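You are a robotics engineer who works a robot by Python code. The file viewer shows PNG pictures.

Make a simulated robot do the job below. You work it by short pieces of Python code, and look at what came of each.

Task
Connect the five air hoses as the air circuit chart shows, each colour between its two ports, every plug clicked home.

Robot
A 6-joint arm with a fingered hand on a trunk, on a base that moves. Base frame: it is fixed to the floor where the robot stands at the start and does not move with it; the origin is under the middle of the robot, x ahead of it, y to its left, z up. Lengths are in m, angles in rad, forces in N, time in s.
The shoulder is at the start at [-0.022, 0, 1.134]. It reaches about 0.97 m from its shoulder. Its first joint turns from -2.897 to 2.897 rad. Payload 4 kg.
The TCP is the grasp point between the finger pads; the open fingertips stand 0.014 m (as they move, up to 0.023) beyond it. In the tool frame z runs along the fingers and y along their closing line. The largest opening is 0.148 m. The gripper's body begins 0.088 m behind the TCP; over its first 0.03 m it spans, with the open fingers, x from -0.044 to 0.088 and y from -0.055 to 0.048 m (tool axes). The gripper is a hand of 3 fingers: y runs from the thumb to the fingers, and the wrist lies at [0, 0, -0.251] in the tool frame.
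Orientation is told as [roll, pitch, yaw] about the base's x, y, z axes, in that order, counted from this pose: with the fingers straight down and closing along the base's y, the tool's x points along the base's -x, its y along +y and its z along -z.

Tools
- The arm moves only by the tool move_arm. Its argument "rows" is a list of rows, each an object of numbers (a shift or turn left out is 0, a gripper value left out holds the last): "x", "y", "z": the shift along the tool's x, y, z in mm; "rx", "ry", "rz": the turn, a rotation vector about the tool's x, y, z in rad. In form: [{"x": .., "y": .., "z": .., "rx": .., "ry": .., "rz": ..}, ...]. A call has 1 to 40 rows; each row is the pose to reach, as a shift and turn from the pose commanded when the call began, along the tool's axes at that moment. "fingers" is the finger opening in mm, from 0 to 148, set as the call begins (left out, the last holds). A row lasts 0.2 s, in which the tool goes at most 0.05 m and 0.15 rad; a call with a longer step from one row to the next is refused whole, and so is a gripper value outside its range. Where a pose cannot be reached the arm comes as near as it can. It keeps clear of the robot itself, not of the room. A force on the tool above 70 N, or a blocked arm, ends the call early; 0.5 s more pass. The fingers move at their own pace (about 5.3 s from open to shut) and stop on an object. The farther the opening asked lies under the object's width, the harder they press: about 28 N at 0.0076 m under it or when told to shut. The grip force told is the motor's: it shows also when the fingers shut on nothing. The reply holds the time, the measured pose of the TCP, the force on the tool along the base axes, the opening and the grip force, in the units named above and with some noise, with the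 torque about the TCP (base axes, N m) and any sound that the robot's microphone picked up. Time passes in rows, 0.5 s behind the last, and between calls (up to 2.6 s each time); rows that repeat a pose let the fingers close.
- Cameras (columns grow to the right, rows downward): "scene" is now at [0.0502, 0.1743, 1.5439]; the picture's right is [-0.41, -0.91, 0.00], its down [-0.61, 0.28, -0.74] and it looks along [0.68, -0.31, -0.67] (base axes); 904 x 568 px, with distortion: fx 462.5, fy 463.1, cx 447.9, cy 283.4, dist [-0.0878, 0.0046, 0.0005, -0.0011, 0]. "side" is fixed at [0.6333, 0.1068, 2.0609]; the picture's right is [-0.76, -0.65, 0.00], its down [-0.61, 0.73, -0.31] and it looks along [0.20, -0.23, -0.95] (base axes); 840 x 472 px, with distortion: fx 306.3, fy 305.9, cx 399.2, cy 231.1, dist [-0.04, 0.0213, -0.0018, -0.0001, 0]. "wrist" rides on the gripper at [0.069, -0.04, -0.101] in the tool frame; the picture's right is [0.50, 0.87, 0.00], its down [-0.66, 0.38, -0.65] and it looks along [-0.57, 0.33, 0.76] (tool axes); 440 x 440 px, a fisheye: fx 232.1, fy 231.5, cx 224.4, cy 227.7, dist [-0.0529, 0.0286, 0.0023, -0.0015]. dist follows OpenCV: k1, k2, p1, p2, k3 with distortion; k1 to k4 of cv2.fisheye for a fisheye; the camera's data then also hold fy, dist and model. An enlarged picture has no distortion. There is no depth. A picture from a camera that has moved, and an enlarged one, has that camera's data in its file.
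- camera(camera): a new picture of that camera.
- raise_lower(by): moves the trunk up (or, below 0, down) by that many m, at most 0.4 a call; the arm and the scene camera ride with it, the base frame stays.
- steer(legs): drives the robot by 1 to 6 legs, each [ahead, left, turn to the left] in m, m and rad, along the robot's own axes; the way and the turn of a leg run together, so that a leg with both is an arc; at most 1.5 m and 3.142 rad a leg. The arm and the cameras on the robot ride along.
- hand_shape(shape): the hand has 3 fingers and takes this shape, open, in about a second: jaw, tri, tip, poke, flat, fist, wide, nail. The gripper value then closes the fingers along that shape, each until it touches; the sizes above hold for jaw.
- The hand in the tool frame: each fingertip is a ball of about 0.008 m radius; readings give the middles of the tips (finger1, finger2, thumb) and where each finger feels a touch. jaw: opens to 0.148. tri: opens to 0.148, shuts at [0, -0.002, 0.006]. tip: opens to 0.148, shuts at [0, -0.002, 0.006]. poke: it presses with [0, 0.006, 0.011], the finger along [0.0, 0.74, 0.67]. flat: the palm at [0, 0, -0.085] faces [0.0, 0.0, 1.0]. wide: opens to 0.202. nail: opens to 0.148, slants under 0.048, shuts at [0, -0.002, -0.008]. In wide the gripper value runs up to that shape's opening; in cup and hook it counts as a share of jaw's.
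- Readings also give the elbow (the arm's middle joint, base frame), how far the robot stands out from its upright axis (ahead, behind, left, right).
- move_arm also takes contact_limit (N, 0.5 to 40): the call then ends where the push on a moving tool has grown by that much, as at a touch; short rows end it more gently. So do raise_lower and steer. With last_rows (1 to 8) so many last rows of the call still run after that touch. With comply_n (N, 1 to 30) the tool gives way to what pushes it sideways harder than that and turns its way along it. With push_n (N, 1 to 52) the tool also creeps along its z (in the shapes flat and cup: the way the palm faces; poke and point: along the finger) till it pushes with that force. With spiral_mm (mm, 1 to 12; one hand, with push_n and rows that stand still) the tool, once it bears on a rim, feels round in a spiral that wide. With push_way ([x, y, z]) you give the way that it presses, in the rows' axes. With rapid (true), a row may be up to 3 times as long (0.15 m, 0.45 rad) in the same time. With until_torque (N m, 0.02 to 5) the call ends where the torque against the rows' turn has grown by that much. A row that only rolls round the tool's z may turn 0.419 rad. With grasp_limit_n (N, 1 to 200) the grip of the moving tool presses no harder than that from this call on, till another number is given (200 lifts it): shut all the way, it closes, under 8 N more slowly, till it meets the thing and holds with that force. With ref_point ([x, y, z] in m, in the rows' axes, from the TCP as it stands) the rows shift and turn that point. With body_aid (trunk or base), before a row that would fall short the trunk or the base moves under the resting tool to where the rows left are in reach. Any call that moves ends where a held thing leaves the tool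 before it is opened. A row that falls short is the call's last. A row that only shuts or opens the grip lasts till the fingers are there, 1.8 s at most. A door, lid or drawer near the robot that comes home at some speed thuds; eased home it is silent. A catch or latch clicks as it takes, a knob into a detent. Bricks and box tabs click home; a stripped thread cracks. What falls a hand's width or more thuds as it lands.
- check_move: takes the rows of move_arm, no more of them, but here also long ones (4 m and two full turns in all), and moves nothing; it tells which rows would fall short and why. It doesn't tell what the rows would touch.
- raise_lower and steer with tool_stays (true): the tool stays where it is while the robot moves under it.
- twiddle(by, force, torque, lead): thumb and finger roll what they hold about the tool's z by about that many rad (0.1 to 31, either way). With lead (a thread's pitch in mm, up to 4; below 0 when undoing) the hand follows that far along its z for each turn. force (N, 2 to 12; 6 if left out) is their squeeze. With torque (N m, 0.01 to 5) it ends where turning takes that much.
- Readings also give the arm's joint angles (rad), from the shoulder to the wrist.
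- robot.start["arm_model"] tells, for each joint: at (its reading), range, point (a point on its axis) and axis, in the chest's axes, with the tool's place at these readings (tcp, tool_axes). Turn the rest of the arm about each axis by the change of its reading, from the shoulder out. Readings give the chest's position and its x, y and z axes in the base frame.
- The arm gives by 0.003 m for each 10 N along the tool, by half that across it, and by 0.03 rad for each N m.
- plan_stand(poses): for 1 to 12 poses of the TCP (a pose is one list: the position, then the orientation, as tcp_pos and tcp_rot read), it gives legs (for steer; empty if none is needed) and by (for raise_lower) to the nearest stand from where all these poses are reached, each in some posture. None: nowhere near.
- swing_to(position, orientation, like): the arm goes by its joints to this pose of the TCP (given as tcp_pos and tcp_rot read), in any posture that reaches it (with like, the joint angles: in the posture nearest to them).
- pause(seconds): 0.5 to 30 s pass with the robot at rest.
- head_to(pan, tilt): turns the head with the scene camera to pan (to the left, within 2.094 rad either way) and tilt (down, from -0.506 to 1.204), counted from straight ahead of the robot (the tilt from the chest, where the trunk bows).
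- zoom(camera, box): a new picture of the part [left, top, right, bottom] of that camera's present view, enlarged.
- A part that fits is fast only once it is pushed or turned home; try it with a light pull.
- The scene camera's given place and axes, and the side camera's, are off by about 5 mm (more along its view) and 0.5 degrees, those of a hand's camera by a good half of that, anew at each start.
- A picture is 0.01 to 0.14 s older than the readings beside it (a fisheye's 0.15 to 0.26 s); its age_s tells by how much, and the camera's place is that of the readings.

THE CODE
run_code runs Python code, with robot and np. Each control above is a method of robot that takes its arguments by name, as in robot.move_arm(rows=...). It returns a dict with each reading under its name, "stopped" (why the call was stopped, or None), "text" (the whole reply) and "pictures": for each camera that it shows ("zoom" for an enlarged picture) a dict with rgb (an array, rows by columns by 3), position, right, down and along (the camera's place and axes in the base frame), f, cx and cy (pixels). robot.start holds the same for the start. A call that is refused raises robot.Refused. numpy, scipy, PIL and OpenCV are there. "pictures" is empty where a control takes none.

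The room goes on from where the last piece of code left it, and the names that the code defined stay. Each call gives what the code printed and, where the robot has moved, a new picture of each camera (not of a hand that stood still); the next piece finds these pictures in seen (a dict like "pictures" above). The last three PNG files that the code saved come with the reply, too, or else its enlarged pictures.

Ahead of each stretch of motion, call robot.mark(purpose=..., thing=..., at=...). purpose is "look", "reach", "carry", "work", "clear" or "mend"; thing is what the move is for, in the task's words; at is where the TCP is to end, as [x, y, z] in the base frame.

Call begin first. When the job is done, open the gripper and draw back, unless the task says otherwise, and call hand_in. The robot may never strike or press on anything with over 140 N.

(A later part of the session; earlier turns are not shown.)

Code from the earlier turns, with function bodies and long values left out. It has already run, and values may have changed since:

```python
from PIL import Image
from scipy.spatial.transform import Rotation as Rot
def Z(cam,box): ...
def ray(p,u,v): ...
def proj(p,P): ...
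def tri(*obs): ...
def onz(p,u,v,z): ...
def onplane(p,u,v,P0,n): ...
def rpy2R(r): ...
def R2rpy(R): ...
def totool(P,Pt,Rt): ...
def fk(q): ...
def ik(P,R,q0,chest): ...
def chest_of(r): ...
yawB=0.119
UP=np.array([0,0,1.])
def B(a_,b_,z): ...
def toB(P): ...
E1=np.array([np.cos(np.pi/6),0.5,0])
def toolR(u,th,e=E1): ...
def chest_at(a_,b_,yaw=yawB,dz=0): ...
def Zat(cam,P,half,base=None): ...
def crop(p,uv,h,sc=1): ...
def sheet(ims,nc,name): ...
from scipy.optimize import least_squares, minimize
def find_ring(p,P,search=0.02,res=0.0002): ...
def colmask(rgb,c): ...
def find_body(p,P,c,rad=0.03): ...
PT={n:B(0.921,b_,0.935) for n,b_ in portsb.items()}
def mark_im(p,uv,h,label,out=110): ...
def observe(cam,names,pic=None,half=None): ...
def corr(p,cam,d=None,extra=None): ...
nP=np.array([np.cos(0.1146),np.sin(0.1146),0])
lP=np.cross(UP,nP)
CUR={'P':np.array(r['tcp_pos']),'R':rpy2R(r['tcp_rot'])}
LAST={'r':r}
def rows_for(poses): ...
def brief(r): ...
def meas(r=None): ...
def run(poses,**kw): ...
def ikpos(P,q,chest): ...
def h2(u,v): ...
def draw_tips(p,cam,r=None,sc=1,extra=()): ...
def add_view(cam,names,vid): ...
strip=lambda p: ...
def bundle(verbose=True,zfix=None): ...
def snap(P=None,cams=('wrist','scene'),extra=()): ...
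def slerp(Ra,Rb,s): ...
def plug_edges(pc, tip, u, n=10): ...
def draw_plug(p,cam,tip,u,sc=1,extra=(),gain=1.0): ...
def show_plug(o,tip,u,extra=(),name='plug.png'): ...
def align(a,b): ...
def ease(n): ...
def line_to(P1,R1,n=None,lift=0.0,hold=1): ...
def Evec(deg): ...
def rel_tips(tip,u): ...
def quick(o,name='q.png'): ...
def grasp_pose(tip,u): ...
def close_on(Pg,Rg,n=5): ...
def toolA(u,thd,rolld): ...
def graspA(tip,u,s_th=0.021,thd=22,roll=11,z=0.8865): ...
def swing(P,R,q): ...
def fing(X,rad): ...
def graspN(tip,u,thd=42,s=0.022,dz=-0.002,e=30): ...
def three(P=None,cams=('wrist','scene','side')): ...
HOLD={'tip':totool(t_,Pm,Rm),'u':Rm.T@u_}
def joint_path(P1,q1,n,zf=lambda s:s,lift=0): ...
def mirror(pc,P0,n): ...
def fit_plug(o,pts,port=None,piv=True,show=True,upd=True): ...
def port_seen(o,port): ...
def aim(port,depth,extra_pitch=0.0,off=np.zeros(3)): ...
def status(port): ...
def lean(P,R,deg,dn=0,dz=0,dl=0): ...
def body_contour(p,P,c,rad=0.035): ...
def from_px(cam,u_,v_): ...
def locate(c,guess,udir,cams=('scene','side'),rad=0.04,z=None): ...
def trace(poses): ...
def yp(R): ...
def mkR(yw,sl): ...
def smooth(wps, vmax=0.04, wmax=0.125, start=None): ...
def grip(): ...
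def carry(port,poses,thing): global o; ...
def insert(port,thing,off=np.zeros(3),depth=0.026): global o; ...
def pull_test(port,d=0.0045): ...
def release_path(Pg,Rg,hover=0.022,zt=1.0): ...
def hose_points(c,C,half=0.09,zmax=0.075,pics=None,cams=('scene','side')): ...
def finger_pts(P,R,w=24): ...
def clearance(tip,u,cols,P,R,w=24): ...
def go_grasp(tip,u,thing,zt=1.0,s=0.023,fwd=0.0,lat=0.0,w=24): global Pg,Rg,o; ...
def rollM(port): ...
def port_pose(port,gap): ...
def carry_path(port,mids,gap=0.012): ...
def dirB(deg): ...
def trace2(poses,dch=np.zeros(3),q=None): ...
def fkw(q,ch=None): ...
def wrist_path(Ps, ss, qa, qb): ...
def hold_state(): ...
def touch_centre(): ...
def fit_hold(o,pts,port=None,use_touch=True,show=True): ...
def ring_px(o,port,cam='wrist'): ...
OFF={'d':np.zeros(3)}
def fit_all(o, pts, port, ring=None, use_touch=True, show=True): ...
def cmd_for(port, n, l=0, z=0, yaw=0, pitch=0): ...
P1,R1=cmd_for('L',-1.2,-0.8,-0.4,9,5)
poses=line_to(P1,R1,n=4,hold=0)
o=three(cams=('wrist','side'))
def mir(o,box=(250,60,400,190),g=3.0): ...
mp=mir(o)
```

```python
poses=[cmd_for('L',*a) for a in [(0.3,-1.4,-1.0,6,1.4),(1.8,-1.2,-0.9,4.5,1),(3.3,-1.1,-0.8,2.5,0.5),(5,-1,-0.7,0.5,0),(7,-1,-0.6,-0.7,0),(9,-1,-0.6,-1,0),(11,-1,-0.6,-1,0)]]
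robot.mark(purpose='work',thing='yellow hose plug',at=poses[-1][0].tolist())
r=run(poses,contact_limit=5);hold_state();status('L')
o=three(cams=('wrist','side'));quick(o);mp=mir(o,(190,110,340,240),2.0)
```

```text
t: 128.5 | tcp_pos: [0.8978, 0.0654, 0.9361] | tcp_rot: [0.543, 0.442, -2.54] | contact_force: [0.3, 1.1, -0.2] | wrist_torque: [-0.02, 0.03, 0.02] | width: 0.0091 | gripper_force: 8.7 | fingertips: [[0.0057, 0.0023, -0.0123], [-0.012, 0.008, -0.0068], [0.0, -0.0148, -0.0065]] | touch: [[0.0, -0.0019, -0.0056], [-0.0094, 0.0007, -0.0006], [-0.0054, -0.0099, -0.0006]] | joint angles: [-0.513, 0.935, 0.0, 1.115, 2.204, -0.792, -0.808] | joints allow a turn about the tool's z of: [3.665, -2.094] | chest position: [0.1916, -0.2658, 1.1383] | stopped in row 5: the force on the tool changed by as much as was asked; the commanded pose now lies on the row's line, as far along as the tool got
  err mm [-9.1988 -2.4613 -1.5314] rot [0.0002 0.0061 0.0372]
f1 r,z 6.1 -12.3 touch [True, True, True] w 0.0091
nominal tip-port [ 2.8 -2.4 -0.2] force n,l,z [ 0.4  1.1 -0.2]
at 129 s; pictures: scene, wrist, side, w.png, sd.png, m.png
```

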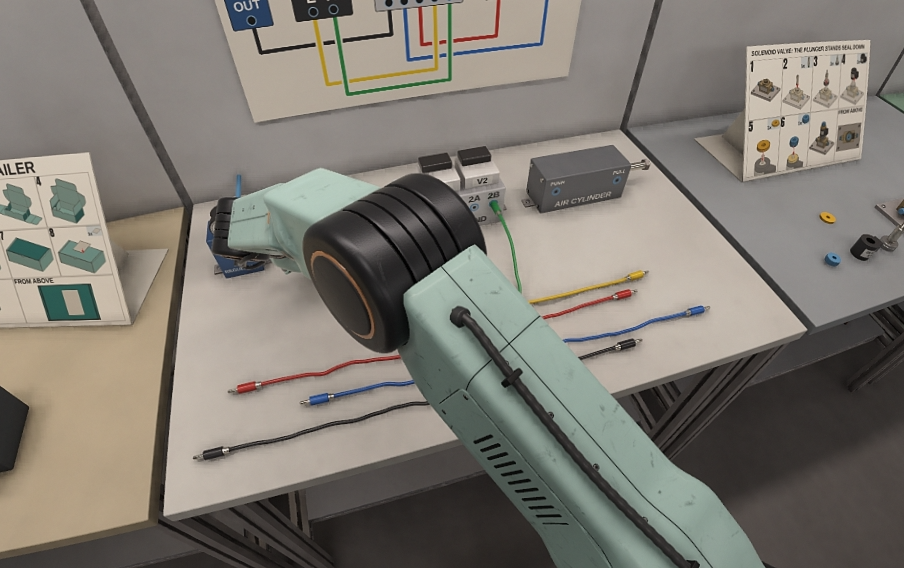

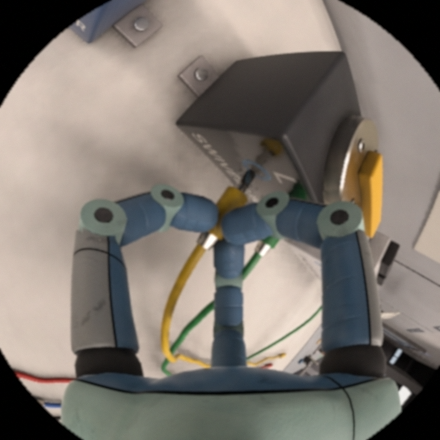

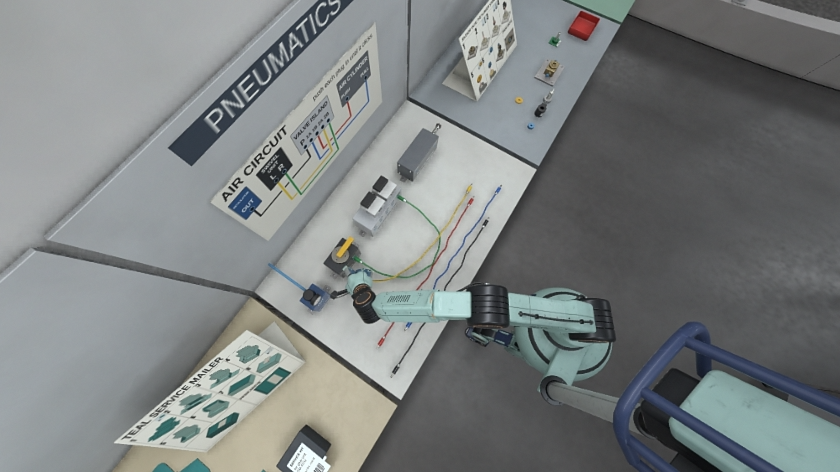

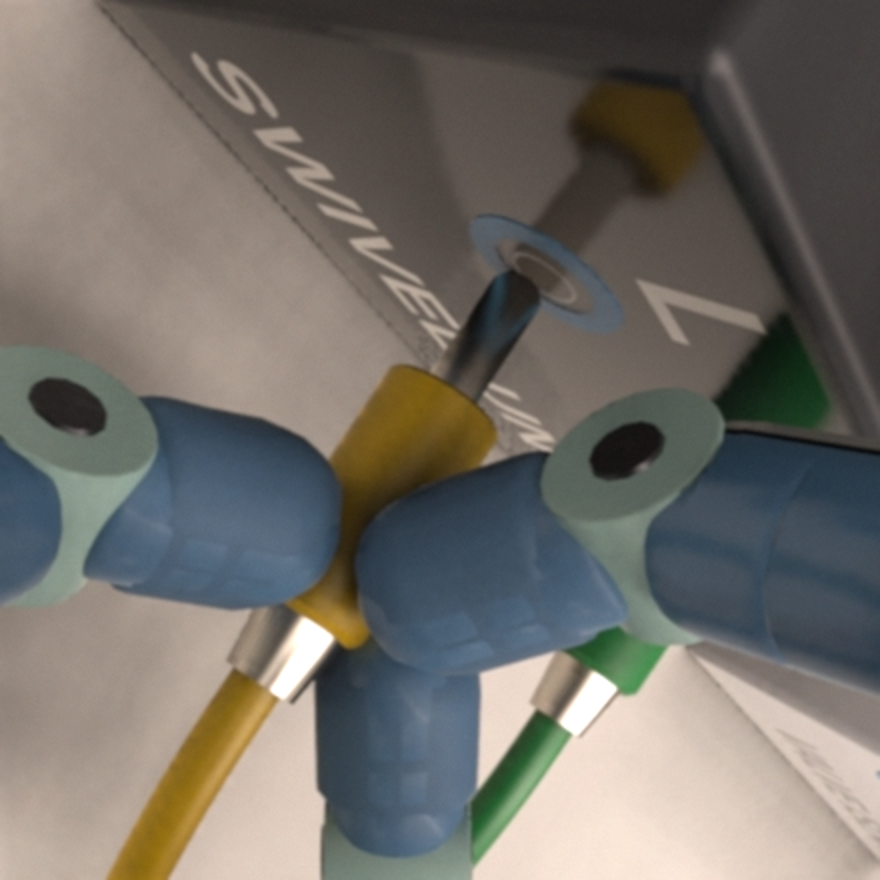

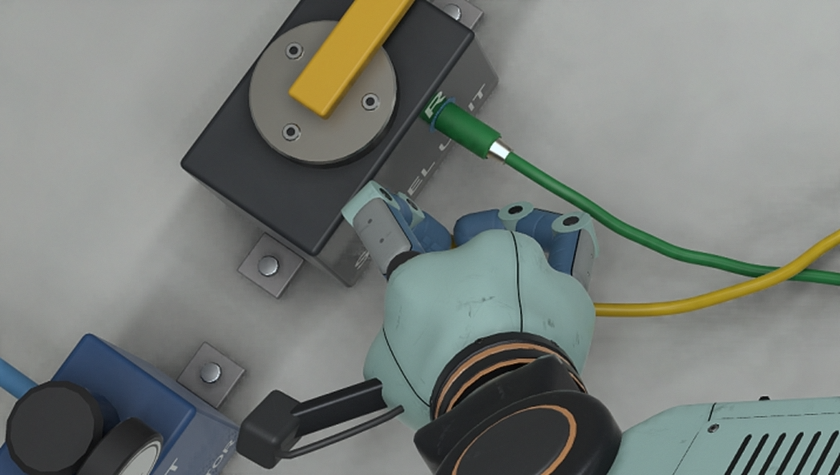

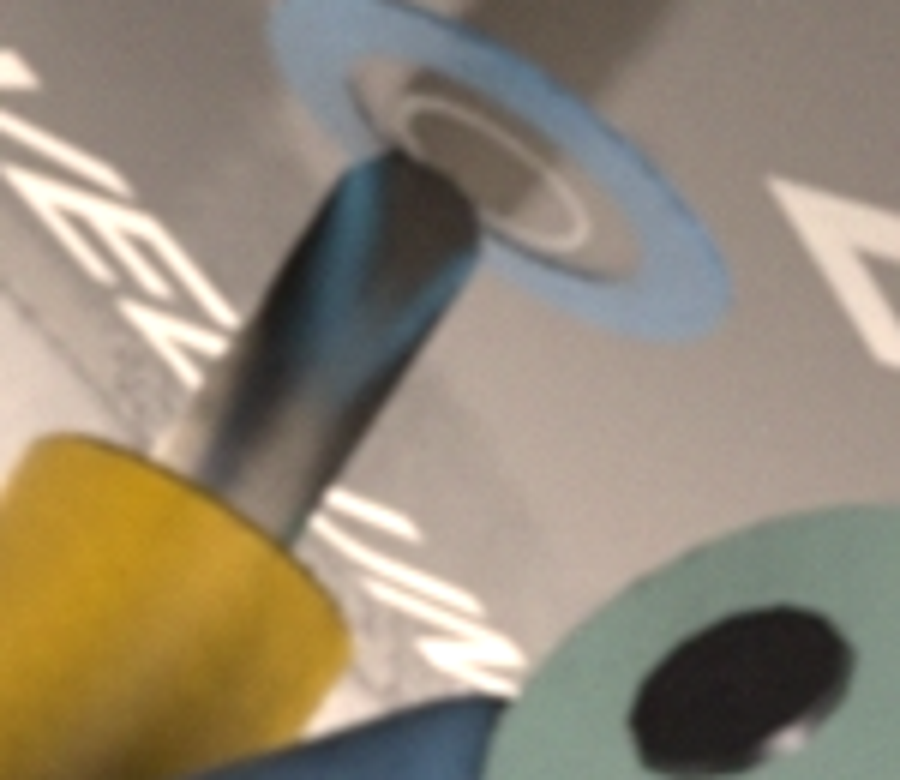

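```python
t_,u_=fit_all(o,{'wrist':{0:(523,281),16:(444,404),52:(261,680)},'mirror':{16:(614,159)}},'L',ring=(545.5,276.5))
Image.fromarray(np.clip(o['wrist']['rgb'][20:200,200:380].astype(float)*2.5,0,255).astype(np.uint8)).resize((900,900),Image.BICUBIC).save('m.png')
print(CUR['P']-meas()[0])
```

```text
cost 6.3 sd [ 0.3  0.6  0.6 18.3 18.1  0.3  0.5  0.5] ring [546. 276.] hand off [ 0.7  2.4 -1.2] | tool [21.7  4.  22.1] from z 49.8 az 15.1
tip-port (n,l,z) mm [-0.4 -2.2 -4.4] yaw,pitch deg [-2.4 -5.2]
f1 [-34.4   3.1  15.9] [-35.1   2.3   6.3]
f2 [-42.7 -11.2   6. ] [-38.3  -5.5  -0.7]
th [-38.2  13.6   0.6] [-37.4   5.4  -3.9]
[0. 0. 0.]
at 129 s; pictures: plug.png, m.png
```

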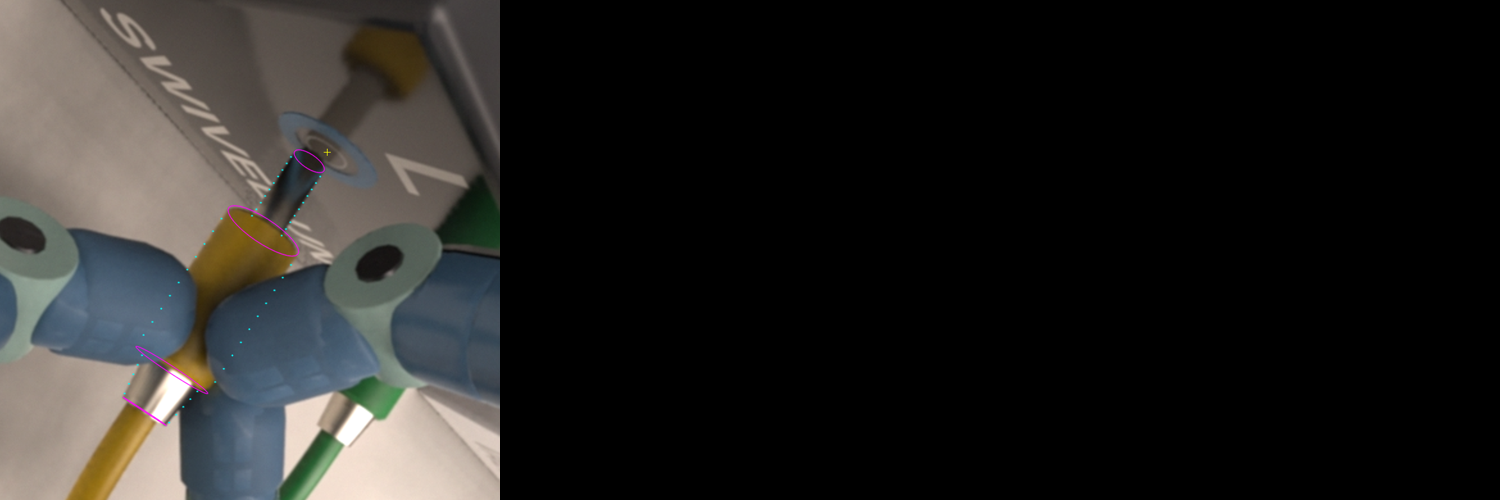

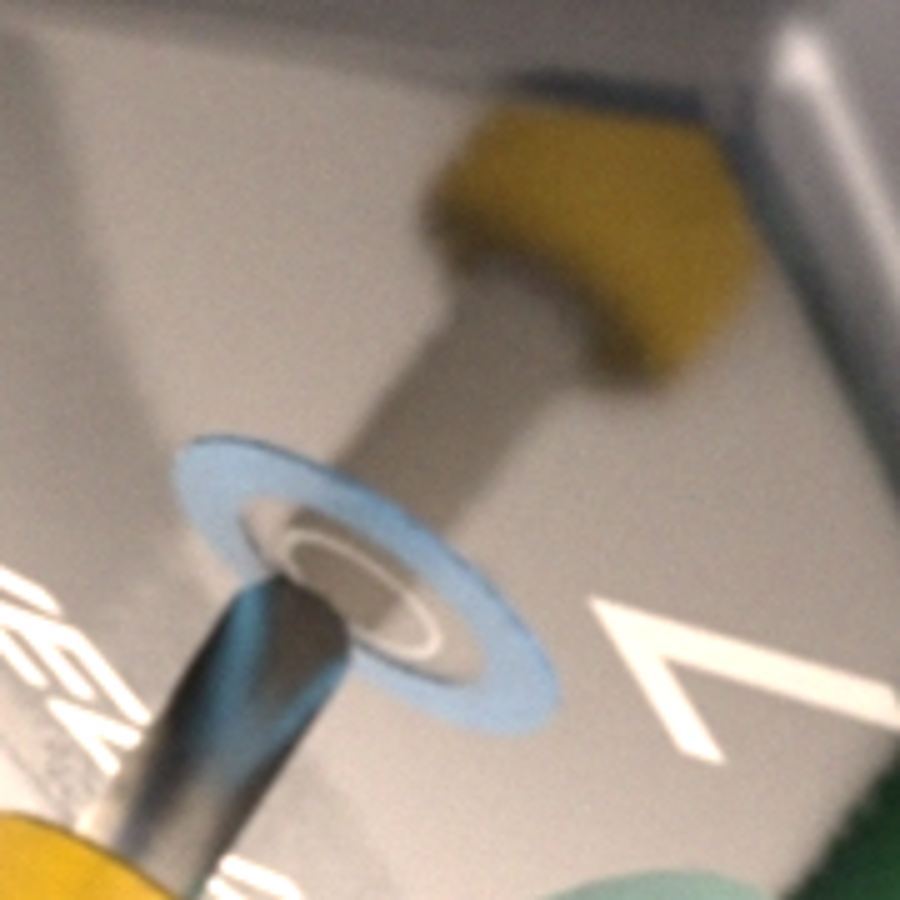

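```python
poses=[cmd_for('L',*a) for a in [(-1.6,-2.0,-3.6,-2.2,-4.6),(-1.8,-0.9,-1.6,-1.3,-3.2),(-1.2,-0.3,-0.5,-0.6,-1.8),(-0.2,-0.3,-0.5,-0.5,-1.5)]]
robot.mark(purpose='mend',thing='yellow hose plug',at=poses[-1][0].tolist())
r=run(poses);hold_state();status('L')
o=three(cams=('wrist',));quick(o);mp=mir(o,(200,50,350,200),2.5)
```

```text
t: 129.8 | tcp_pos: [0.8968, 0.0666, 0.9385] | tcp_rot: [0.578, 0.501, -2.503] | contact_force: [-0.2, -0.6, 0.8] | wrist_torque: [0.0, 0.01, 0.0] | width: 0.0095 | gripper_force: 7.2 | fingertips: [[0.0068, 0.0033, -0.0108], [-0.012, 0.008, -0.0068], [0.0, -0.0148, -0.0065]] | touch: [[0.001, 0.0001, -0.0034], [-0.0103, 0.0015, -0.0014], [-0.0053, -0.0099, -0.0004]] | joint angles: [-0.52, 0.909, 0.0, 1.196, 2.066, -0.735, -0.667] | joints allow a turn about the tool's z of: [3.665, -2.269] | chest position: [0.1916, -0.2658, 1.1383]
  err mm [-0.7363  0.4425  0.5263] rot [ 0.0016 -0.0016 -0.0129]
f1 r,z 7.5 -10.8 touch [True, True, True] w 0.0095
nominal tip-port [-1.6 -2.7  1.3] force n,l,z [-0.3 -0.6  0.8]
at 130 s; pictures: scene, wrist, side, w.png, m.png
```

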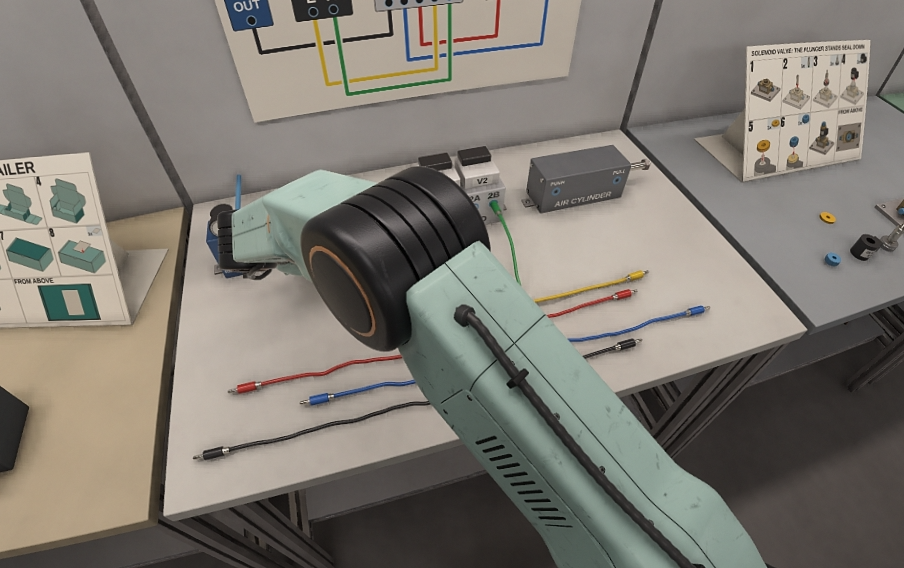

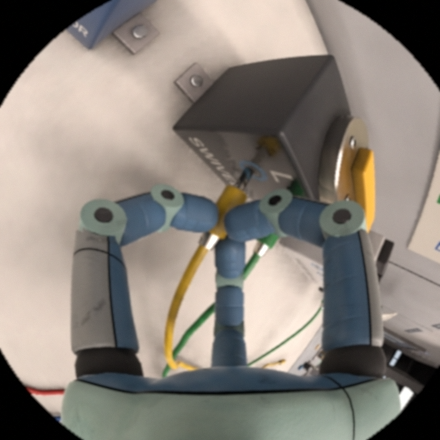

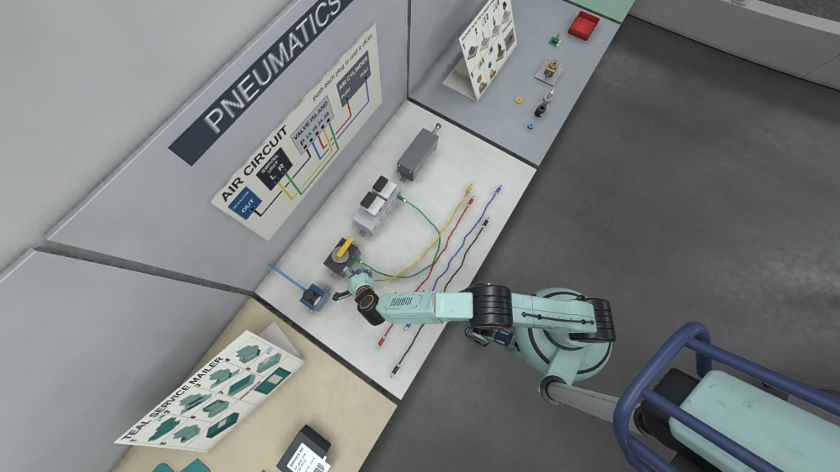

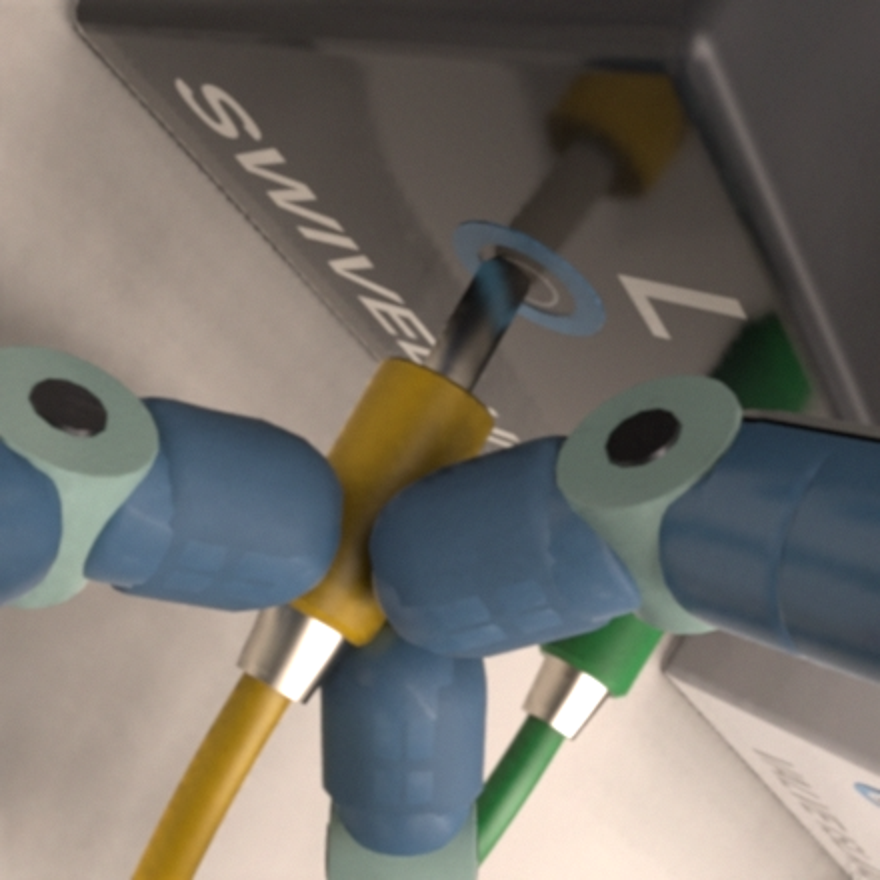

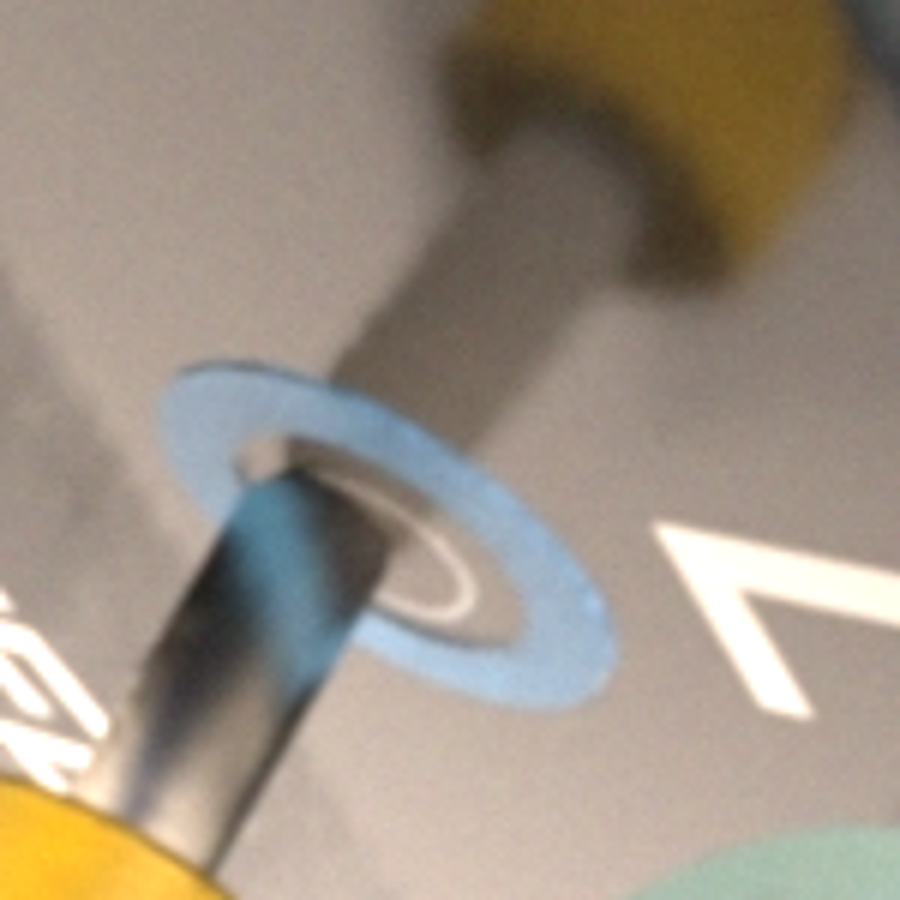

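```python
t_,u_=fit_all(o,{'wrist':{0:mp(343,500),16:(440,392),52:(270,680)},'mirror':{16:mp(588,172)}},'L',ring=mp(384,538))
pw=corr(o['wrist'],'wrist');c0=proj(pw,PT['L'])
print({k:((proj(pw,PT['L']+0.001*v)-c0)*2).round(1) for k,v in(('n',nP),('l',lP),('z',UP))})
```

```text
cost 3.6 sd [ 0.3  0.6  0.6 21.4 21.1  0.3  0.5  0.5] ring [528. 279.] hand off [ 1.8  2.3 -0.7] | tool [21.7  1.5 22.9] from z 50.0 az 11.0
tip-port (n,l,z) mm [ 0.1  1.6 -1.2] yaw,pitch deg [ 1.7 -2.3]
f1 [-32.5   2.1  17.1] [-32.6   0.3   7.4]
f2 [-43.4 -10.9   7. ] [-39.6  -6.2   0.9]
th [-37.5  13.6   1.8] [-36.9   5.4  -2.8]
{'n': array([ 4.9, -7.4]), 'l': array([-4. , -5.9]), 'z': array([6.8, 1.5])}
at 130 s; pictures: plug.png
```

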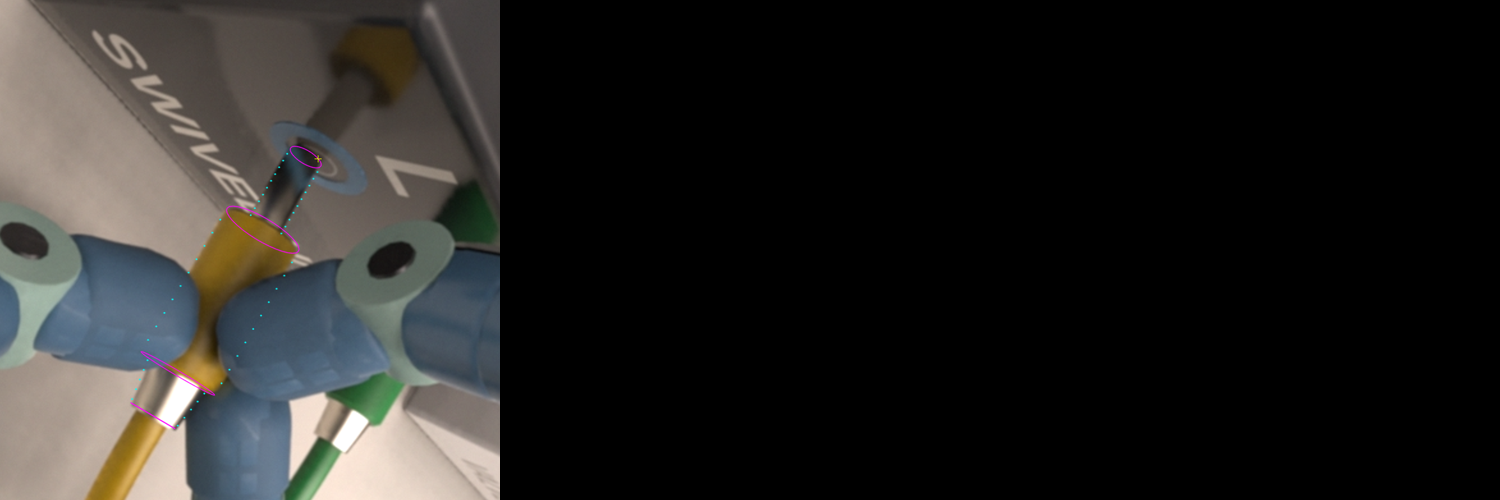

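```python
poses=[cmd_for('L',*a) for a in [(-0.4,0.3,-0.3,1.2,-1.8),(0.3,-0.3,0,0.8,-1.5),(1.8,-0.3,0,0.4,-1.2),(3.5,-0.3,0,0,-0.8),(5.5,-0.3,0,-0.4,-0.4),(7.5,-0.3,0,-0.5,0),(9.5,-0.3,0,-0.5,0),(11.5,-0.3,0,-0.5,0)]]
robot.mark(purpose='work',thing='yellow hose plug',at=poses[-1][0].tolist())
r=run(poses,contact_limit=4);hold_state();status('L')
o=three(cams=('wrist','side'));quick(o);mp=mir(o,(190,100,340,250),2.0)
```

```text
t: 132.2 | tcp_pos: [0.9035, 0.0661, 0.9388] | tcp_rot: [0.607, 0.535, -2.526] | contact_force: [1.3, -0.2, -0.4] | wrist_torque: [-0.04, -0.01, -0.01] | width: 0.0089 | gripper_force: 8.6 | fingertips: [[0.0053, 0.002, -0.0113], [-0.012, 0.0097, -0.0074], [0.0, -0.0148, -0.0065]] | touch: [[-0.0005, -0.0004, -0.0065], [-0.01, 0.0023, -0.0024], [-0.0042, -0.0093, -0.0001]] | joint angles: [-0.525, 0.929, 0.0, 1.175, 2.016, -0.761, -0.593] | joints allow a turn about the tool's z of: [3.491, -2.443] | chest position: [0.1918, -0.2658, 1.1383] | stopped in row 8: the force on the tool changed by as much as was asked; the commanded pose now lies on the row's line, as far along as the tool got
  err mm [-5.2566 -0.1478  0.8986] rot [-0.0032 -0.0038 -0.0114]
f1 r,z 5.6 -11.299999999999999 touch [True, True, True] w 0.0089
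nominal tip-port [ 5.2 -3.2  1.1] force n,l,z [ 1.3 -0.3 -0.4]
at 132 s; pictures: scene, wrist, side, w.png, sd.png, m.png
```

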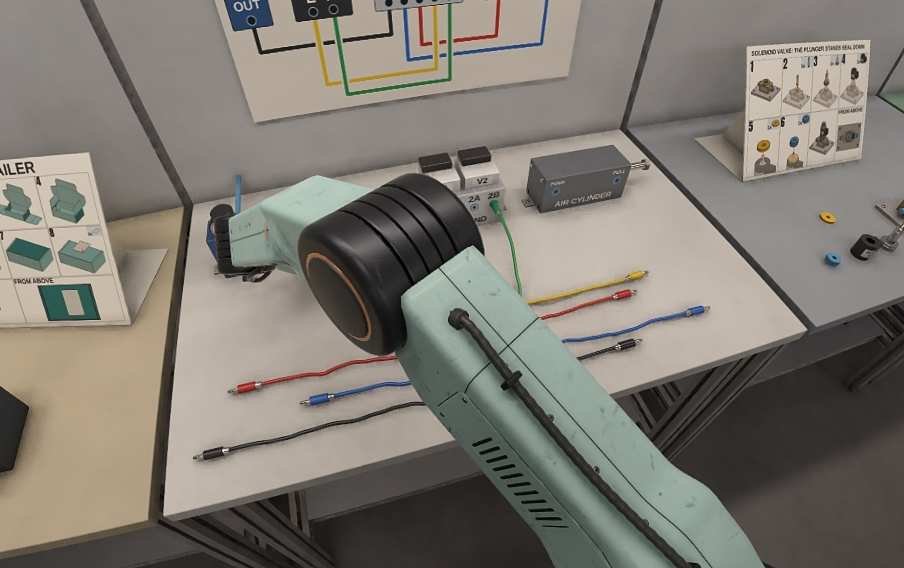

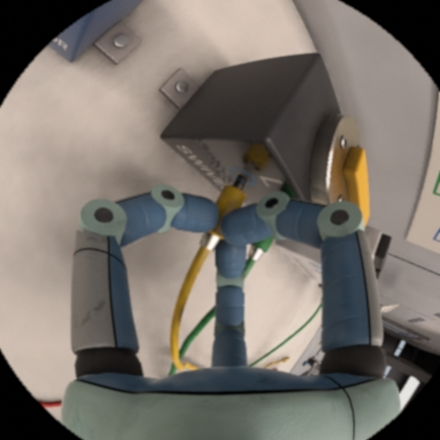

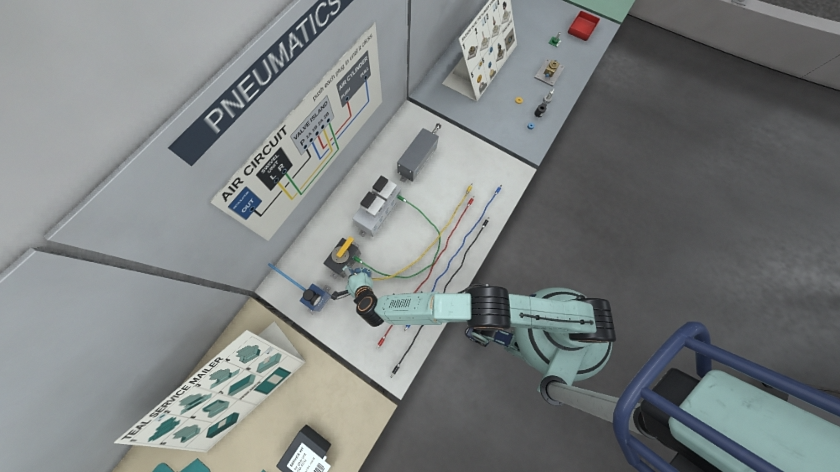

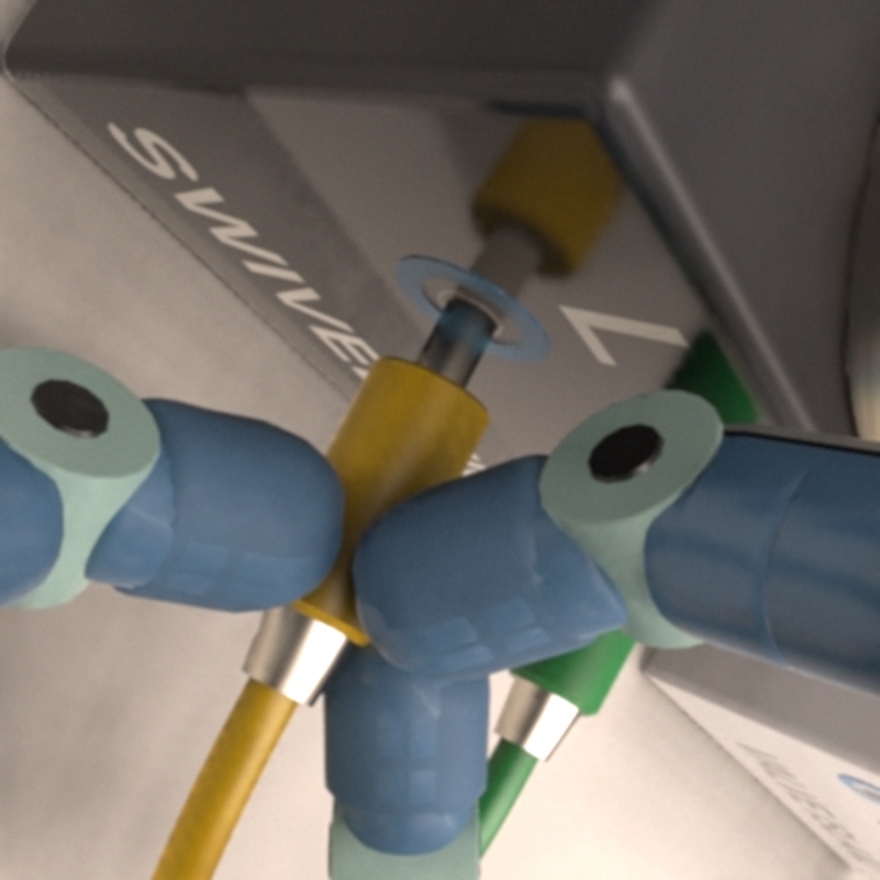

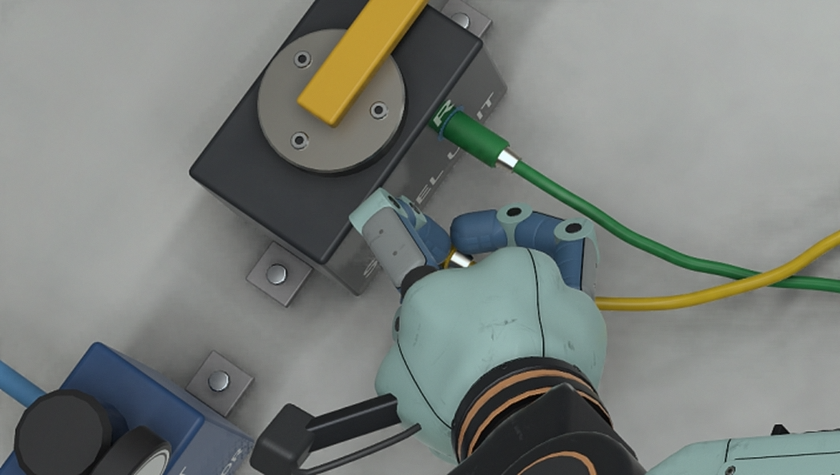

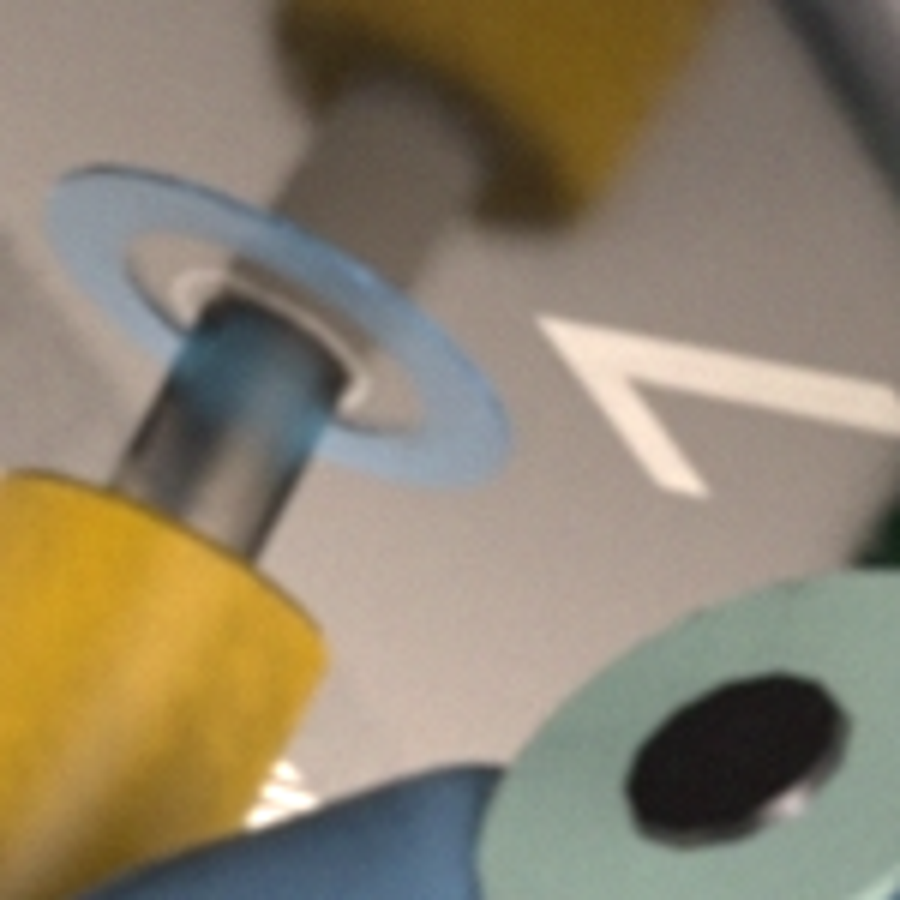

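```python
def fit_in(o,pts,port,ring=None,show=True):
    # the pin is in the hole: find its depth, its small tilt, and the hand's true offset
    Pm,Rm=meas();pw=corr(o['wrist'],'wrist');rg=ring_px(o,port) if ring is None else np.array(h2(*ring))
    sp={'wrist':0.0002,'scene':0.0007,'side':0.0007,'mirror':0.0005};TC=[Pm+Rm@t for t in touch_centre() if np.linalg.norm(t)<0.025]
    def un(x):
        u=nP+x[1]*lP+x[2]*UP;u/=np.linalg.norm(u);return PT[port]+x[0]*u,u,x[3:6]
    def res(x):
        t,u,d=un(x);out=[];w=dict(pw);w['position']=pw['position']+d
        def er(pc,X,uv,s): return list((proj(pc,X)-uv)/pc['f']*((X-pc['position'])@pc['along'])/s)
        for cam in pts:
            pc=w if cam=='wrist' else mirror(w,PT[port],nP) if cam=='mirror' else corr(o[cam],cam)
            for s,uv in pts[cam].items(): out+=er(pc,t-u*s/1000,h2(*uv) if cam in('wrist','mirror') else uv,sp[cam])
        if rg is not None: out+=er(w,PT[port],rg,0.0002)
        return out+[(np.linalg.norm(np.cross(c_+d-t,u))-0.0068)/0.0009 for c_ in TC]+list(x[1:3]/0.04)+list(d/np.array([.0015,.0015,.0008]))
    s=least_squares(res,np.r_[0.008,np.zeros(5)],x_scale=0.001);t,u,d=un(s.x);ut=Rm.T@u
    print('cost',round(s.cost,1),'depth mm',round(s.x[0]*1000,1),'yaw,pitch',np.degrees(s.x[1:3]).round(1),'hand off',(toB(d)*1000).round(1),'from z',round(np.degrees(np.arccos(ut[2])),1),'az',round(np.degrees(np.arctan2(ut[1],ut[0])),1))
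    rel_tips(t-d,u)
    if show: show_plug({'wrist':o['wrist']},t-d,u,extra=[PT[port]-d])
    HOLD.update(tip=totool(t-d,Pm,Rm),u=ut);OFF.update(d=d,dP=CUR['P']-(Pm+d),dR=CUR['R']@Rm.T,depth=s.x[0])
    return t,u
t_,u_=fit_in(o,{'wrist':{16:(434,389),52:(272,687)},'mirror':{16:mp(428,120)},'side':{52:(467,262)}},'L',ring=mp(277,330))
Pm,Rm=meas();pw=corr(o['wrist'],'wrist')
side_=np.cross([0,0,1.],E1)
K=onplane(pw,*h2(626,452),Pm+Rm@(-0.0085*side_),Rm@side_)+Rm@(0.0085*side_);print('knuckle tool',totool(K,Pm,Rm),totool(K,Pm,Rm)@E1,[(K+OFF['d']-PT['L'])@v*1000 for v in(nP,lP,UP)])
print('knuckle radius',np.linalg.norm(onplane(pw,*h2(718,418),Pm+Rm@(-0.0085*side_),Rm@side_)-onplane(pw,*h2(545,495),Pm+Rm@(-0.0085*side_),Rm@side_))/2)
yw,sl=yp(Rm);print(np.degrees([yw-yawB,sl,Rot.from_matrix(mkR(yw,sl).T@Rm).as_rotvec()[2]]).round(1))
```

```text
cost 10.1 depth mm 6.5 yaw,pitch [ 2.5 -1.1] hand off [ 1.5  1.8 -1.7] from z 50.1 az 7.0
f1 [-34.2   2.9  14.9] [-35.7   1.2   7.3]
f2 [-44.1 -11.7   6.9] [-40.1  -6.1   0.8]
th [-36.7  13.8   0.5] [-35.3   5.4  -3.4]
knuckle tool [ 0.023   0.0133 -0.0169] 0.026613196560970963 [np.float64(-16.100028813166094), np.float64(0.9726999007583533), np.float64(33.9729825492211)]
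knuckle radius 0.007597904402772609
[-25.3  45.  -13.9]
at 132 s; pictures: plug.png
```

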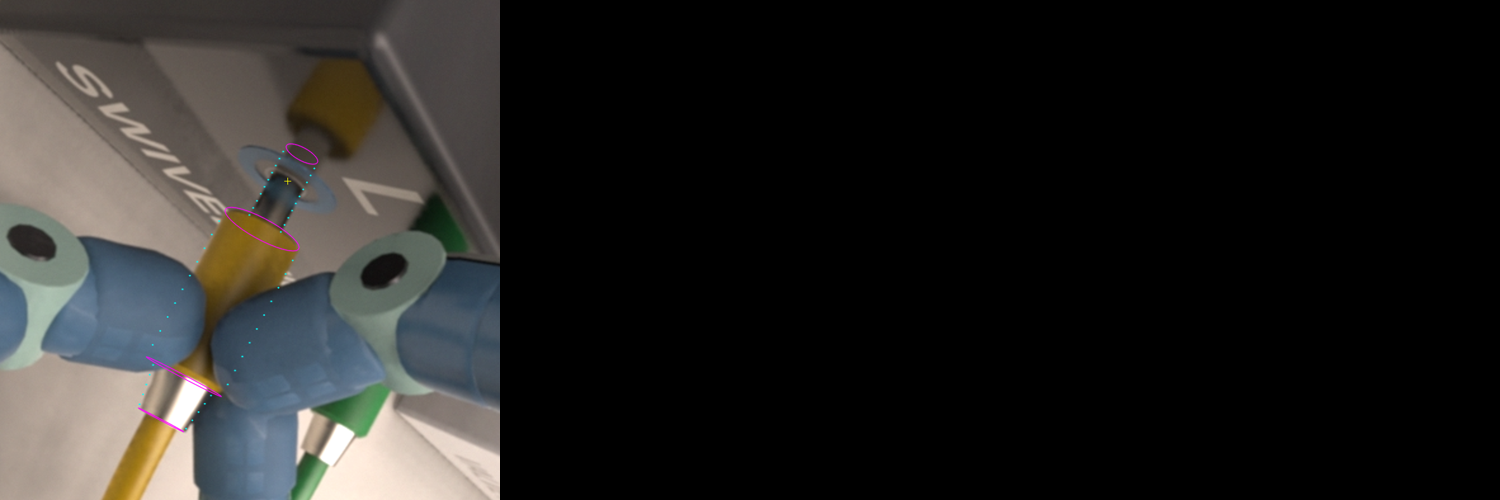

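```python
def cage_pose(port,depth,s=0.040,below=0.003,slant=62):
    R=rollM(port)@toolR(nP,np.radians(slant));up=rollM(port)@UP
    return PT[port]+(depth-s)*nP-below*up-R@(-0.0085*E1+np.array([0,0,-0.006]))+OFF['dP'],OFF['dR']@R
Pc,Rc=cage_pose('L',0.0095)
P0,R_0=CUR['P'],CUR['R'];pv=HOLD['tip']-0.037*HOLD['u'];X0=P0+R_0@pv
X1=PT['L']+(0.0115-0.037)*nP+OFF['dP'];print(toB(X1-X0)*1000)
poses=[]
for s in (0.15,0.4,0.7,1.0):
    R=slerp(R_0,Rc,0.35*s);poses.append((X0+s*(X1-X0)-R@pv,R))
assert trace(poses)
robot.mark(purpose='work',thing='yellow hose plug',at=poses[-1][0].tolist())
r=run(poses);hold_state();status('L')
o=three(cams=('wrist',));quick(o)
```

```text
[ 4.9826  1.2829 -0.5943]
rows 4 ok True q end [-0.52  0.9   0.    1.31  1.7  -0.66 -0.35] max dq [0.   0.01 0.   0.04 0.1  0.03 0.08] q5 -0.74 -0.66 step 0.002 0.046
t: 133.4 | tcp_pos: [0.9064, 0.069, 0.9395] | tcp_rot: [0.69, 0.618, -2.369] | contact_force: [-3.5, -2.5, -1.1] | wrist_torque: [0.03, 0.08, -0.04] | width: 0.009 | gripper_force: 8.6 | fingertips: [[0.0053, 0.002, -0.0113], [-0.012, 0.0083, -0.0066], [0.0003, -0.0151, -0.0077]] | touch: [[0.0004, -0.0002, -0.0051], [-0.0093, 0.0016, -0.0023], [-0.0055, -0.0105, -0.0012]] | joint angles: [-0.52, 0.895, 0.0, 1.316, 1.695, -0.66, -0.34] | joints allow a turn about the tool's z of: [3.316, -2.618] | chest position: [0.1913, -0.2659, 1.1382]
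  err mm [-1.4467  0.5566  0.6669] rot [ 0.0026 -0.0006  0.0016]
f1 r,z 5.6 -11.299999999999999 touch [True, True, True] w 0.009
nominal tip-port [8.  4.4 5.6] force n,l,z [-3.8 -2.1 -1.1]
at 133 s; pictures: scene, wrist, side, w.png
```

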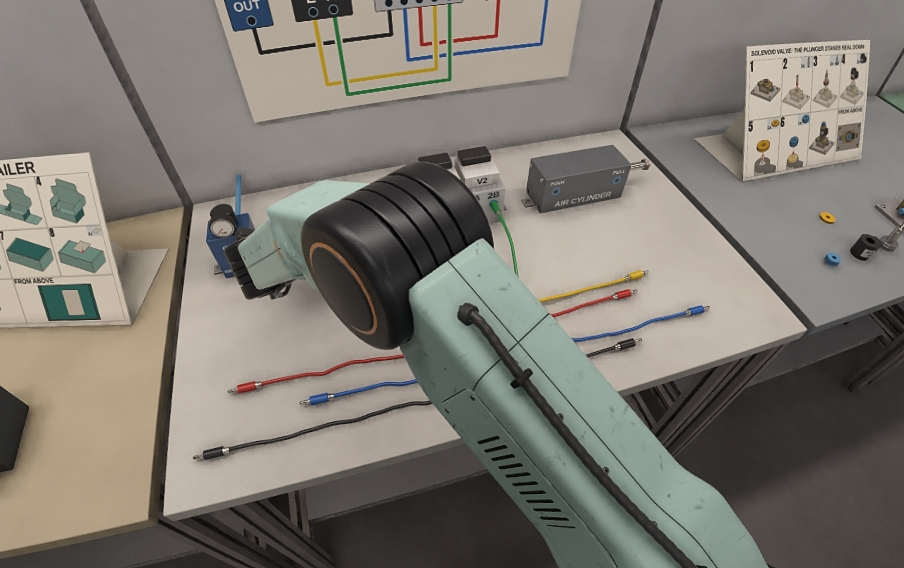

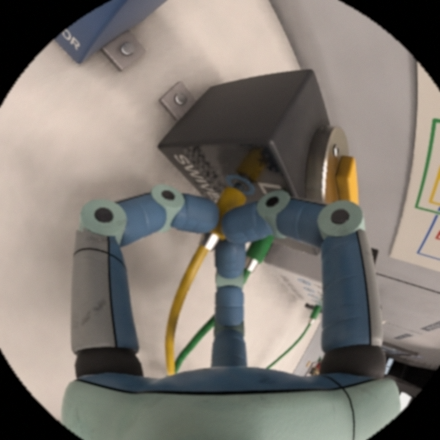

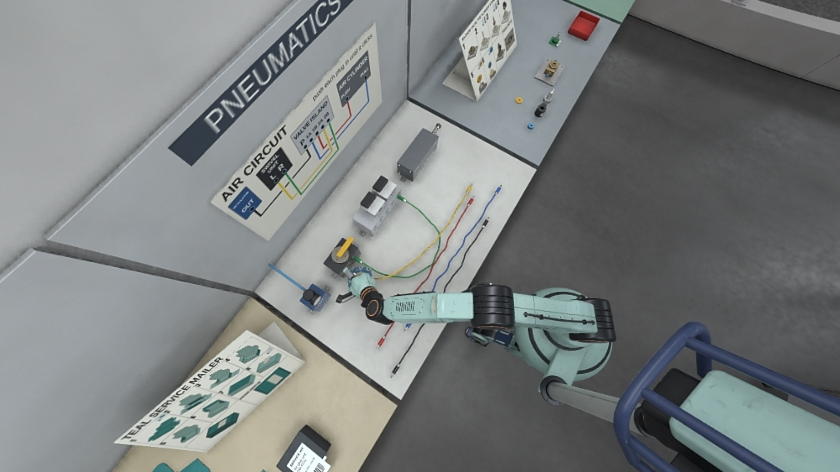

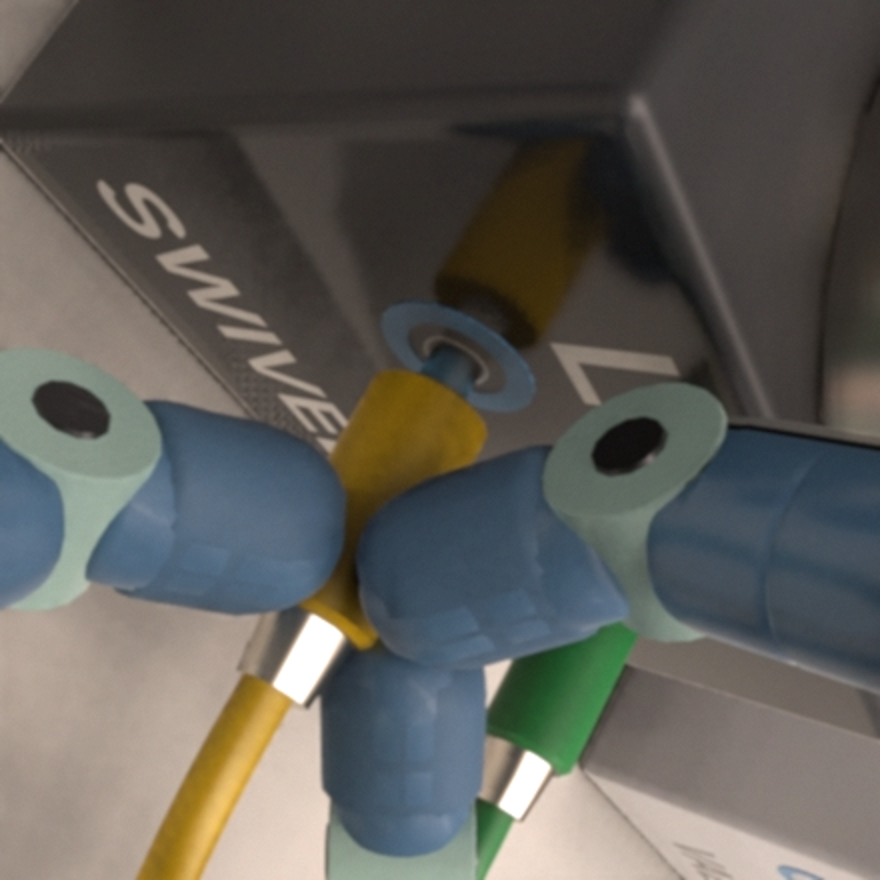

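```python
t_,u_=fit_in(o,{'wrist':{16:(430,410),52:(270,685)},'mirror':{16:(486,311)}},'L',ring=(458,357),show=False)
print(OFF)
dPkeep=OFF['dP'].copy()
f=np.array(LAST['r']['contact_force']);OFF['dP']=OFF['dP']+f*0.00025
Pc,Rc=cage_pose('L',OFF['depth']);print(toB(Pc-CUR['P'])*1000)
```

```text
cost 7.5 depth mm 8.9 yaw,pitch [-2.8 -3.1] hand off [ 0.7  2.6 -1.2] from z 38.2 az 18.0
f1 [-36.6   3.5  14.7] [-35.1   1.5   6.9]
f2 [-41.9 -11.8   4.7] [-38.2  -5.7   0.3]
th [-40.   14.3   0.5] [-37.4   6.1  -4.5]
{'d': array([ 0.0004,  0.0027, -0.0012]), 'dP': array([ 0.0011, -0.0031,  0.0005]), 'dR': array([[ 1.    ,  0.0016,  0.0006],
       [-0.0016,  1.    ,  0.0026],
       [-0.0006, -0.0026,  1.    ]]), 'depth': np.float64(0.008896830188124035)}
[-0.6873 -1.4253 -3.5753]
at 133 s; pictures: none, as the robot has not moved
```

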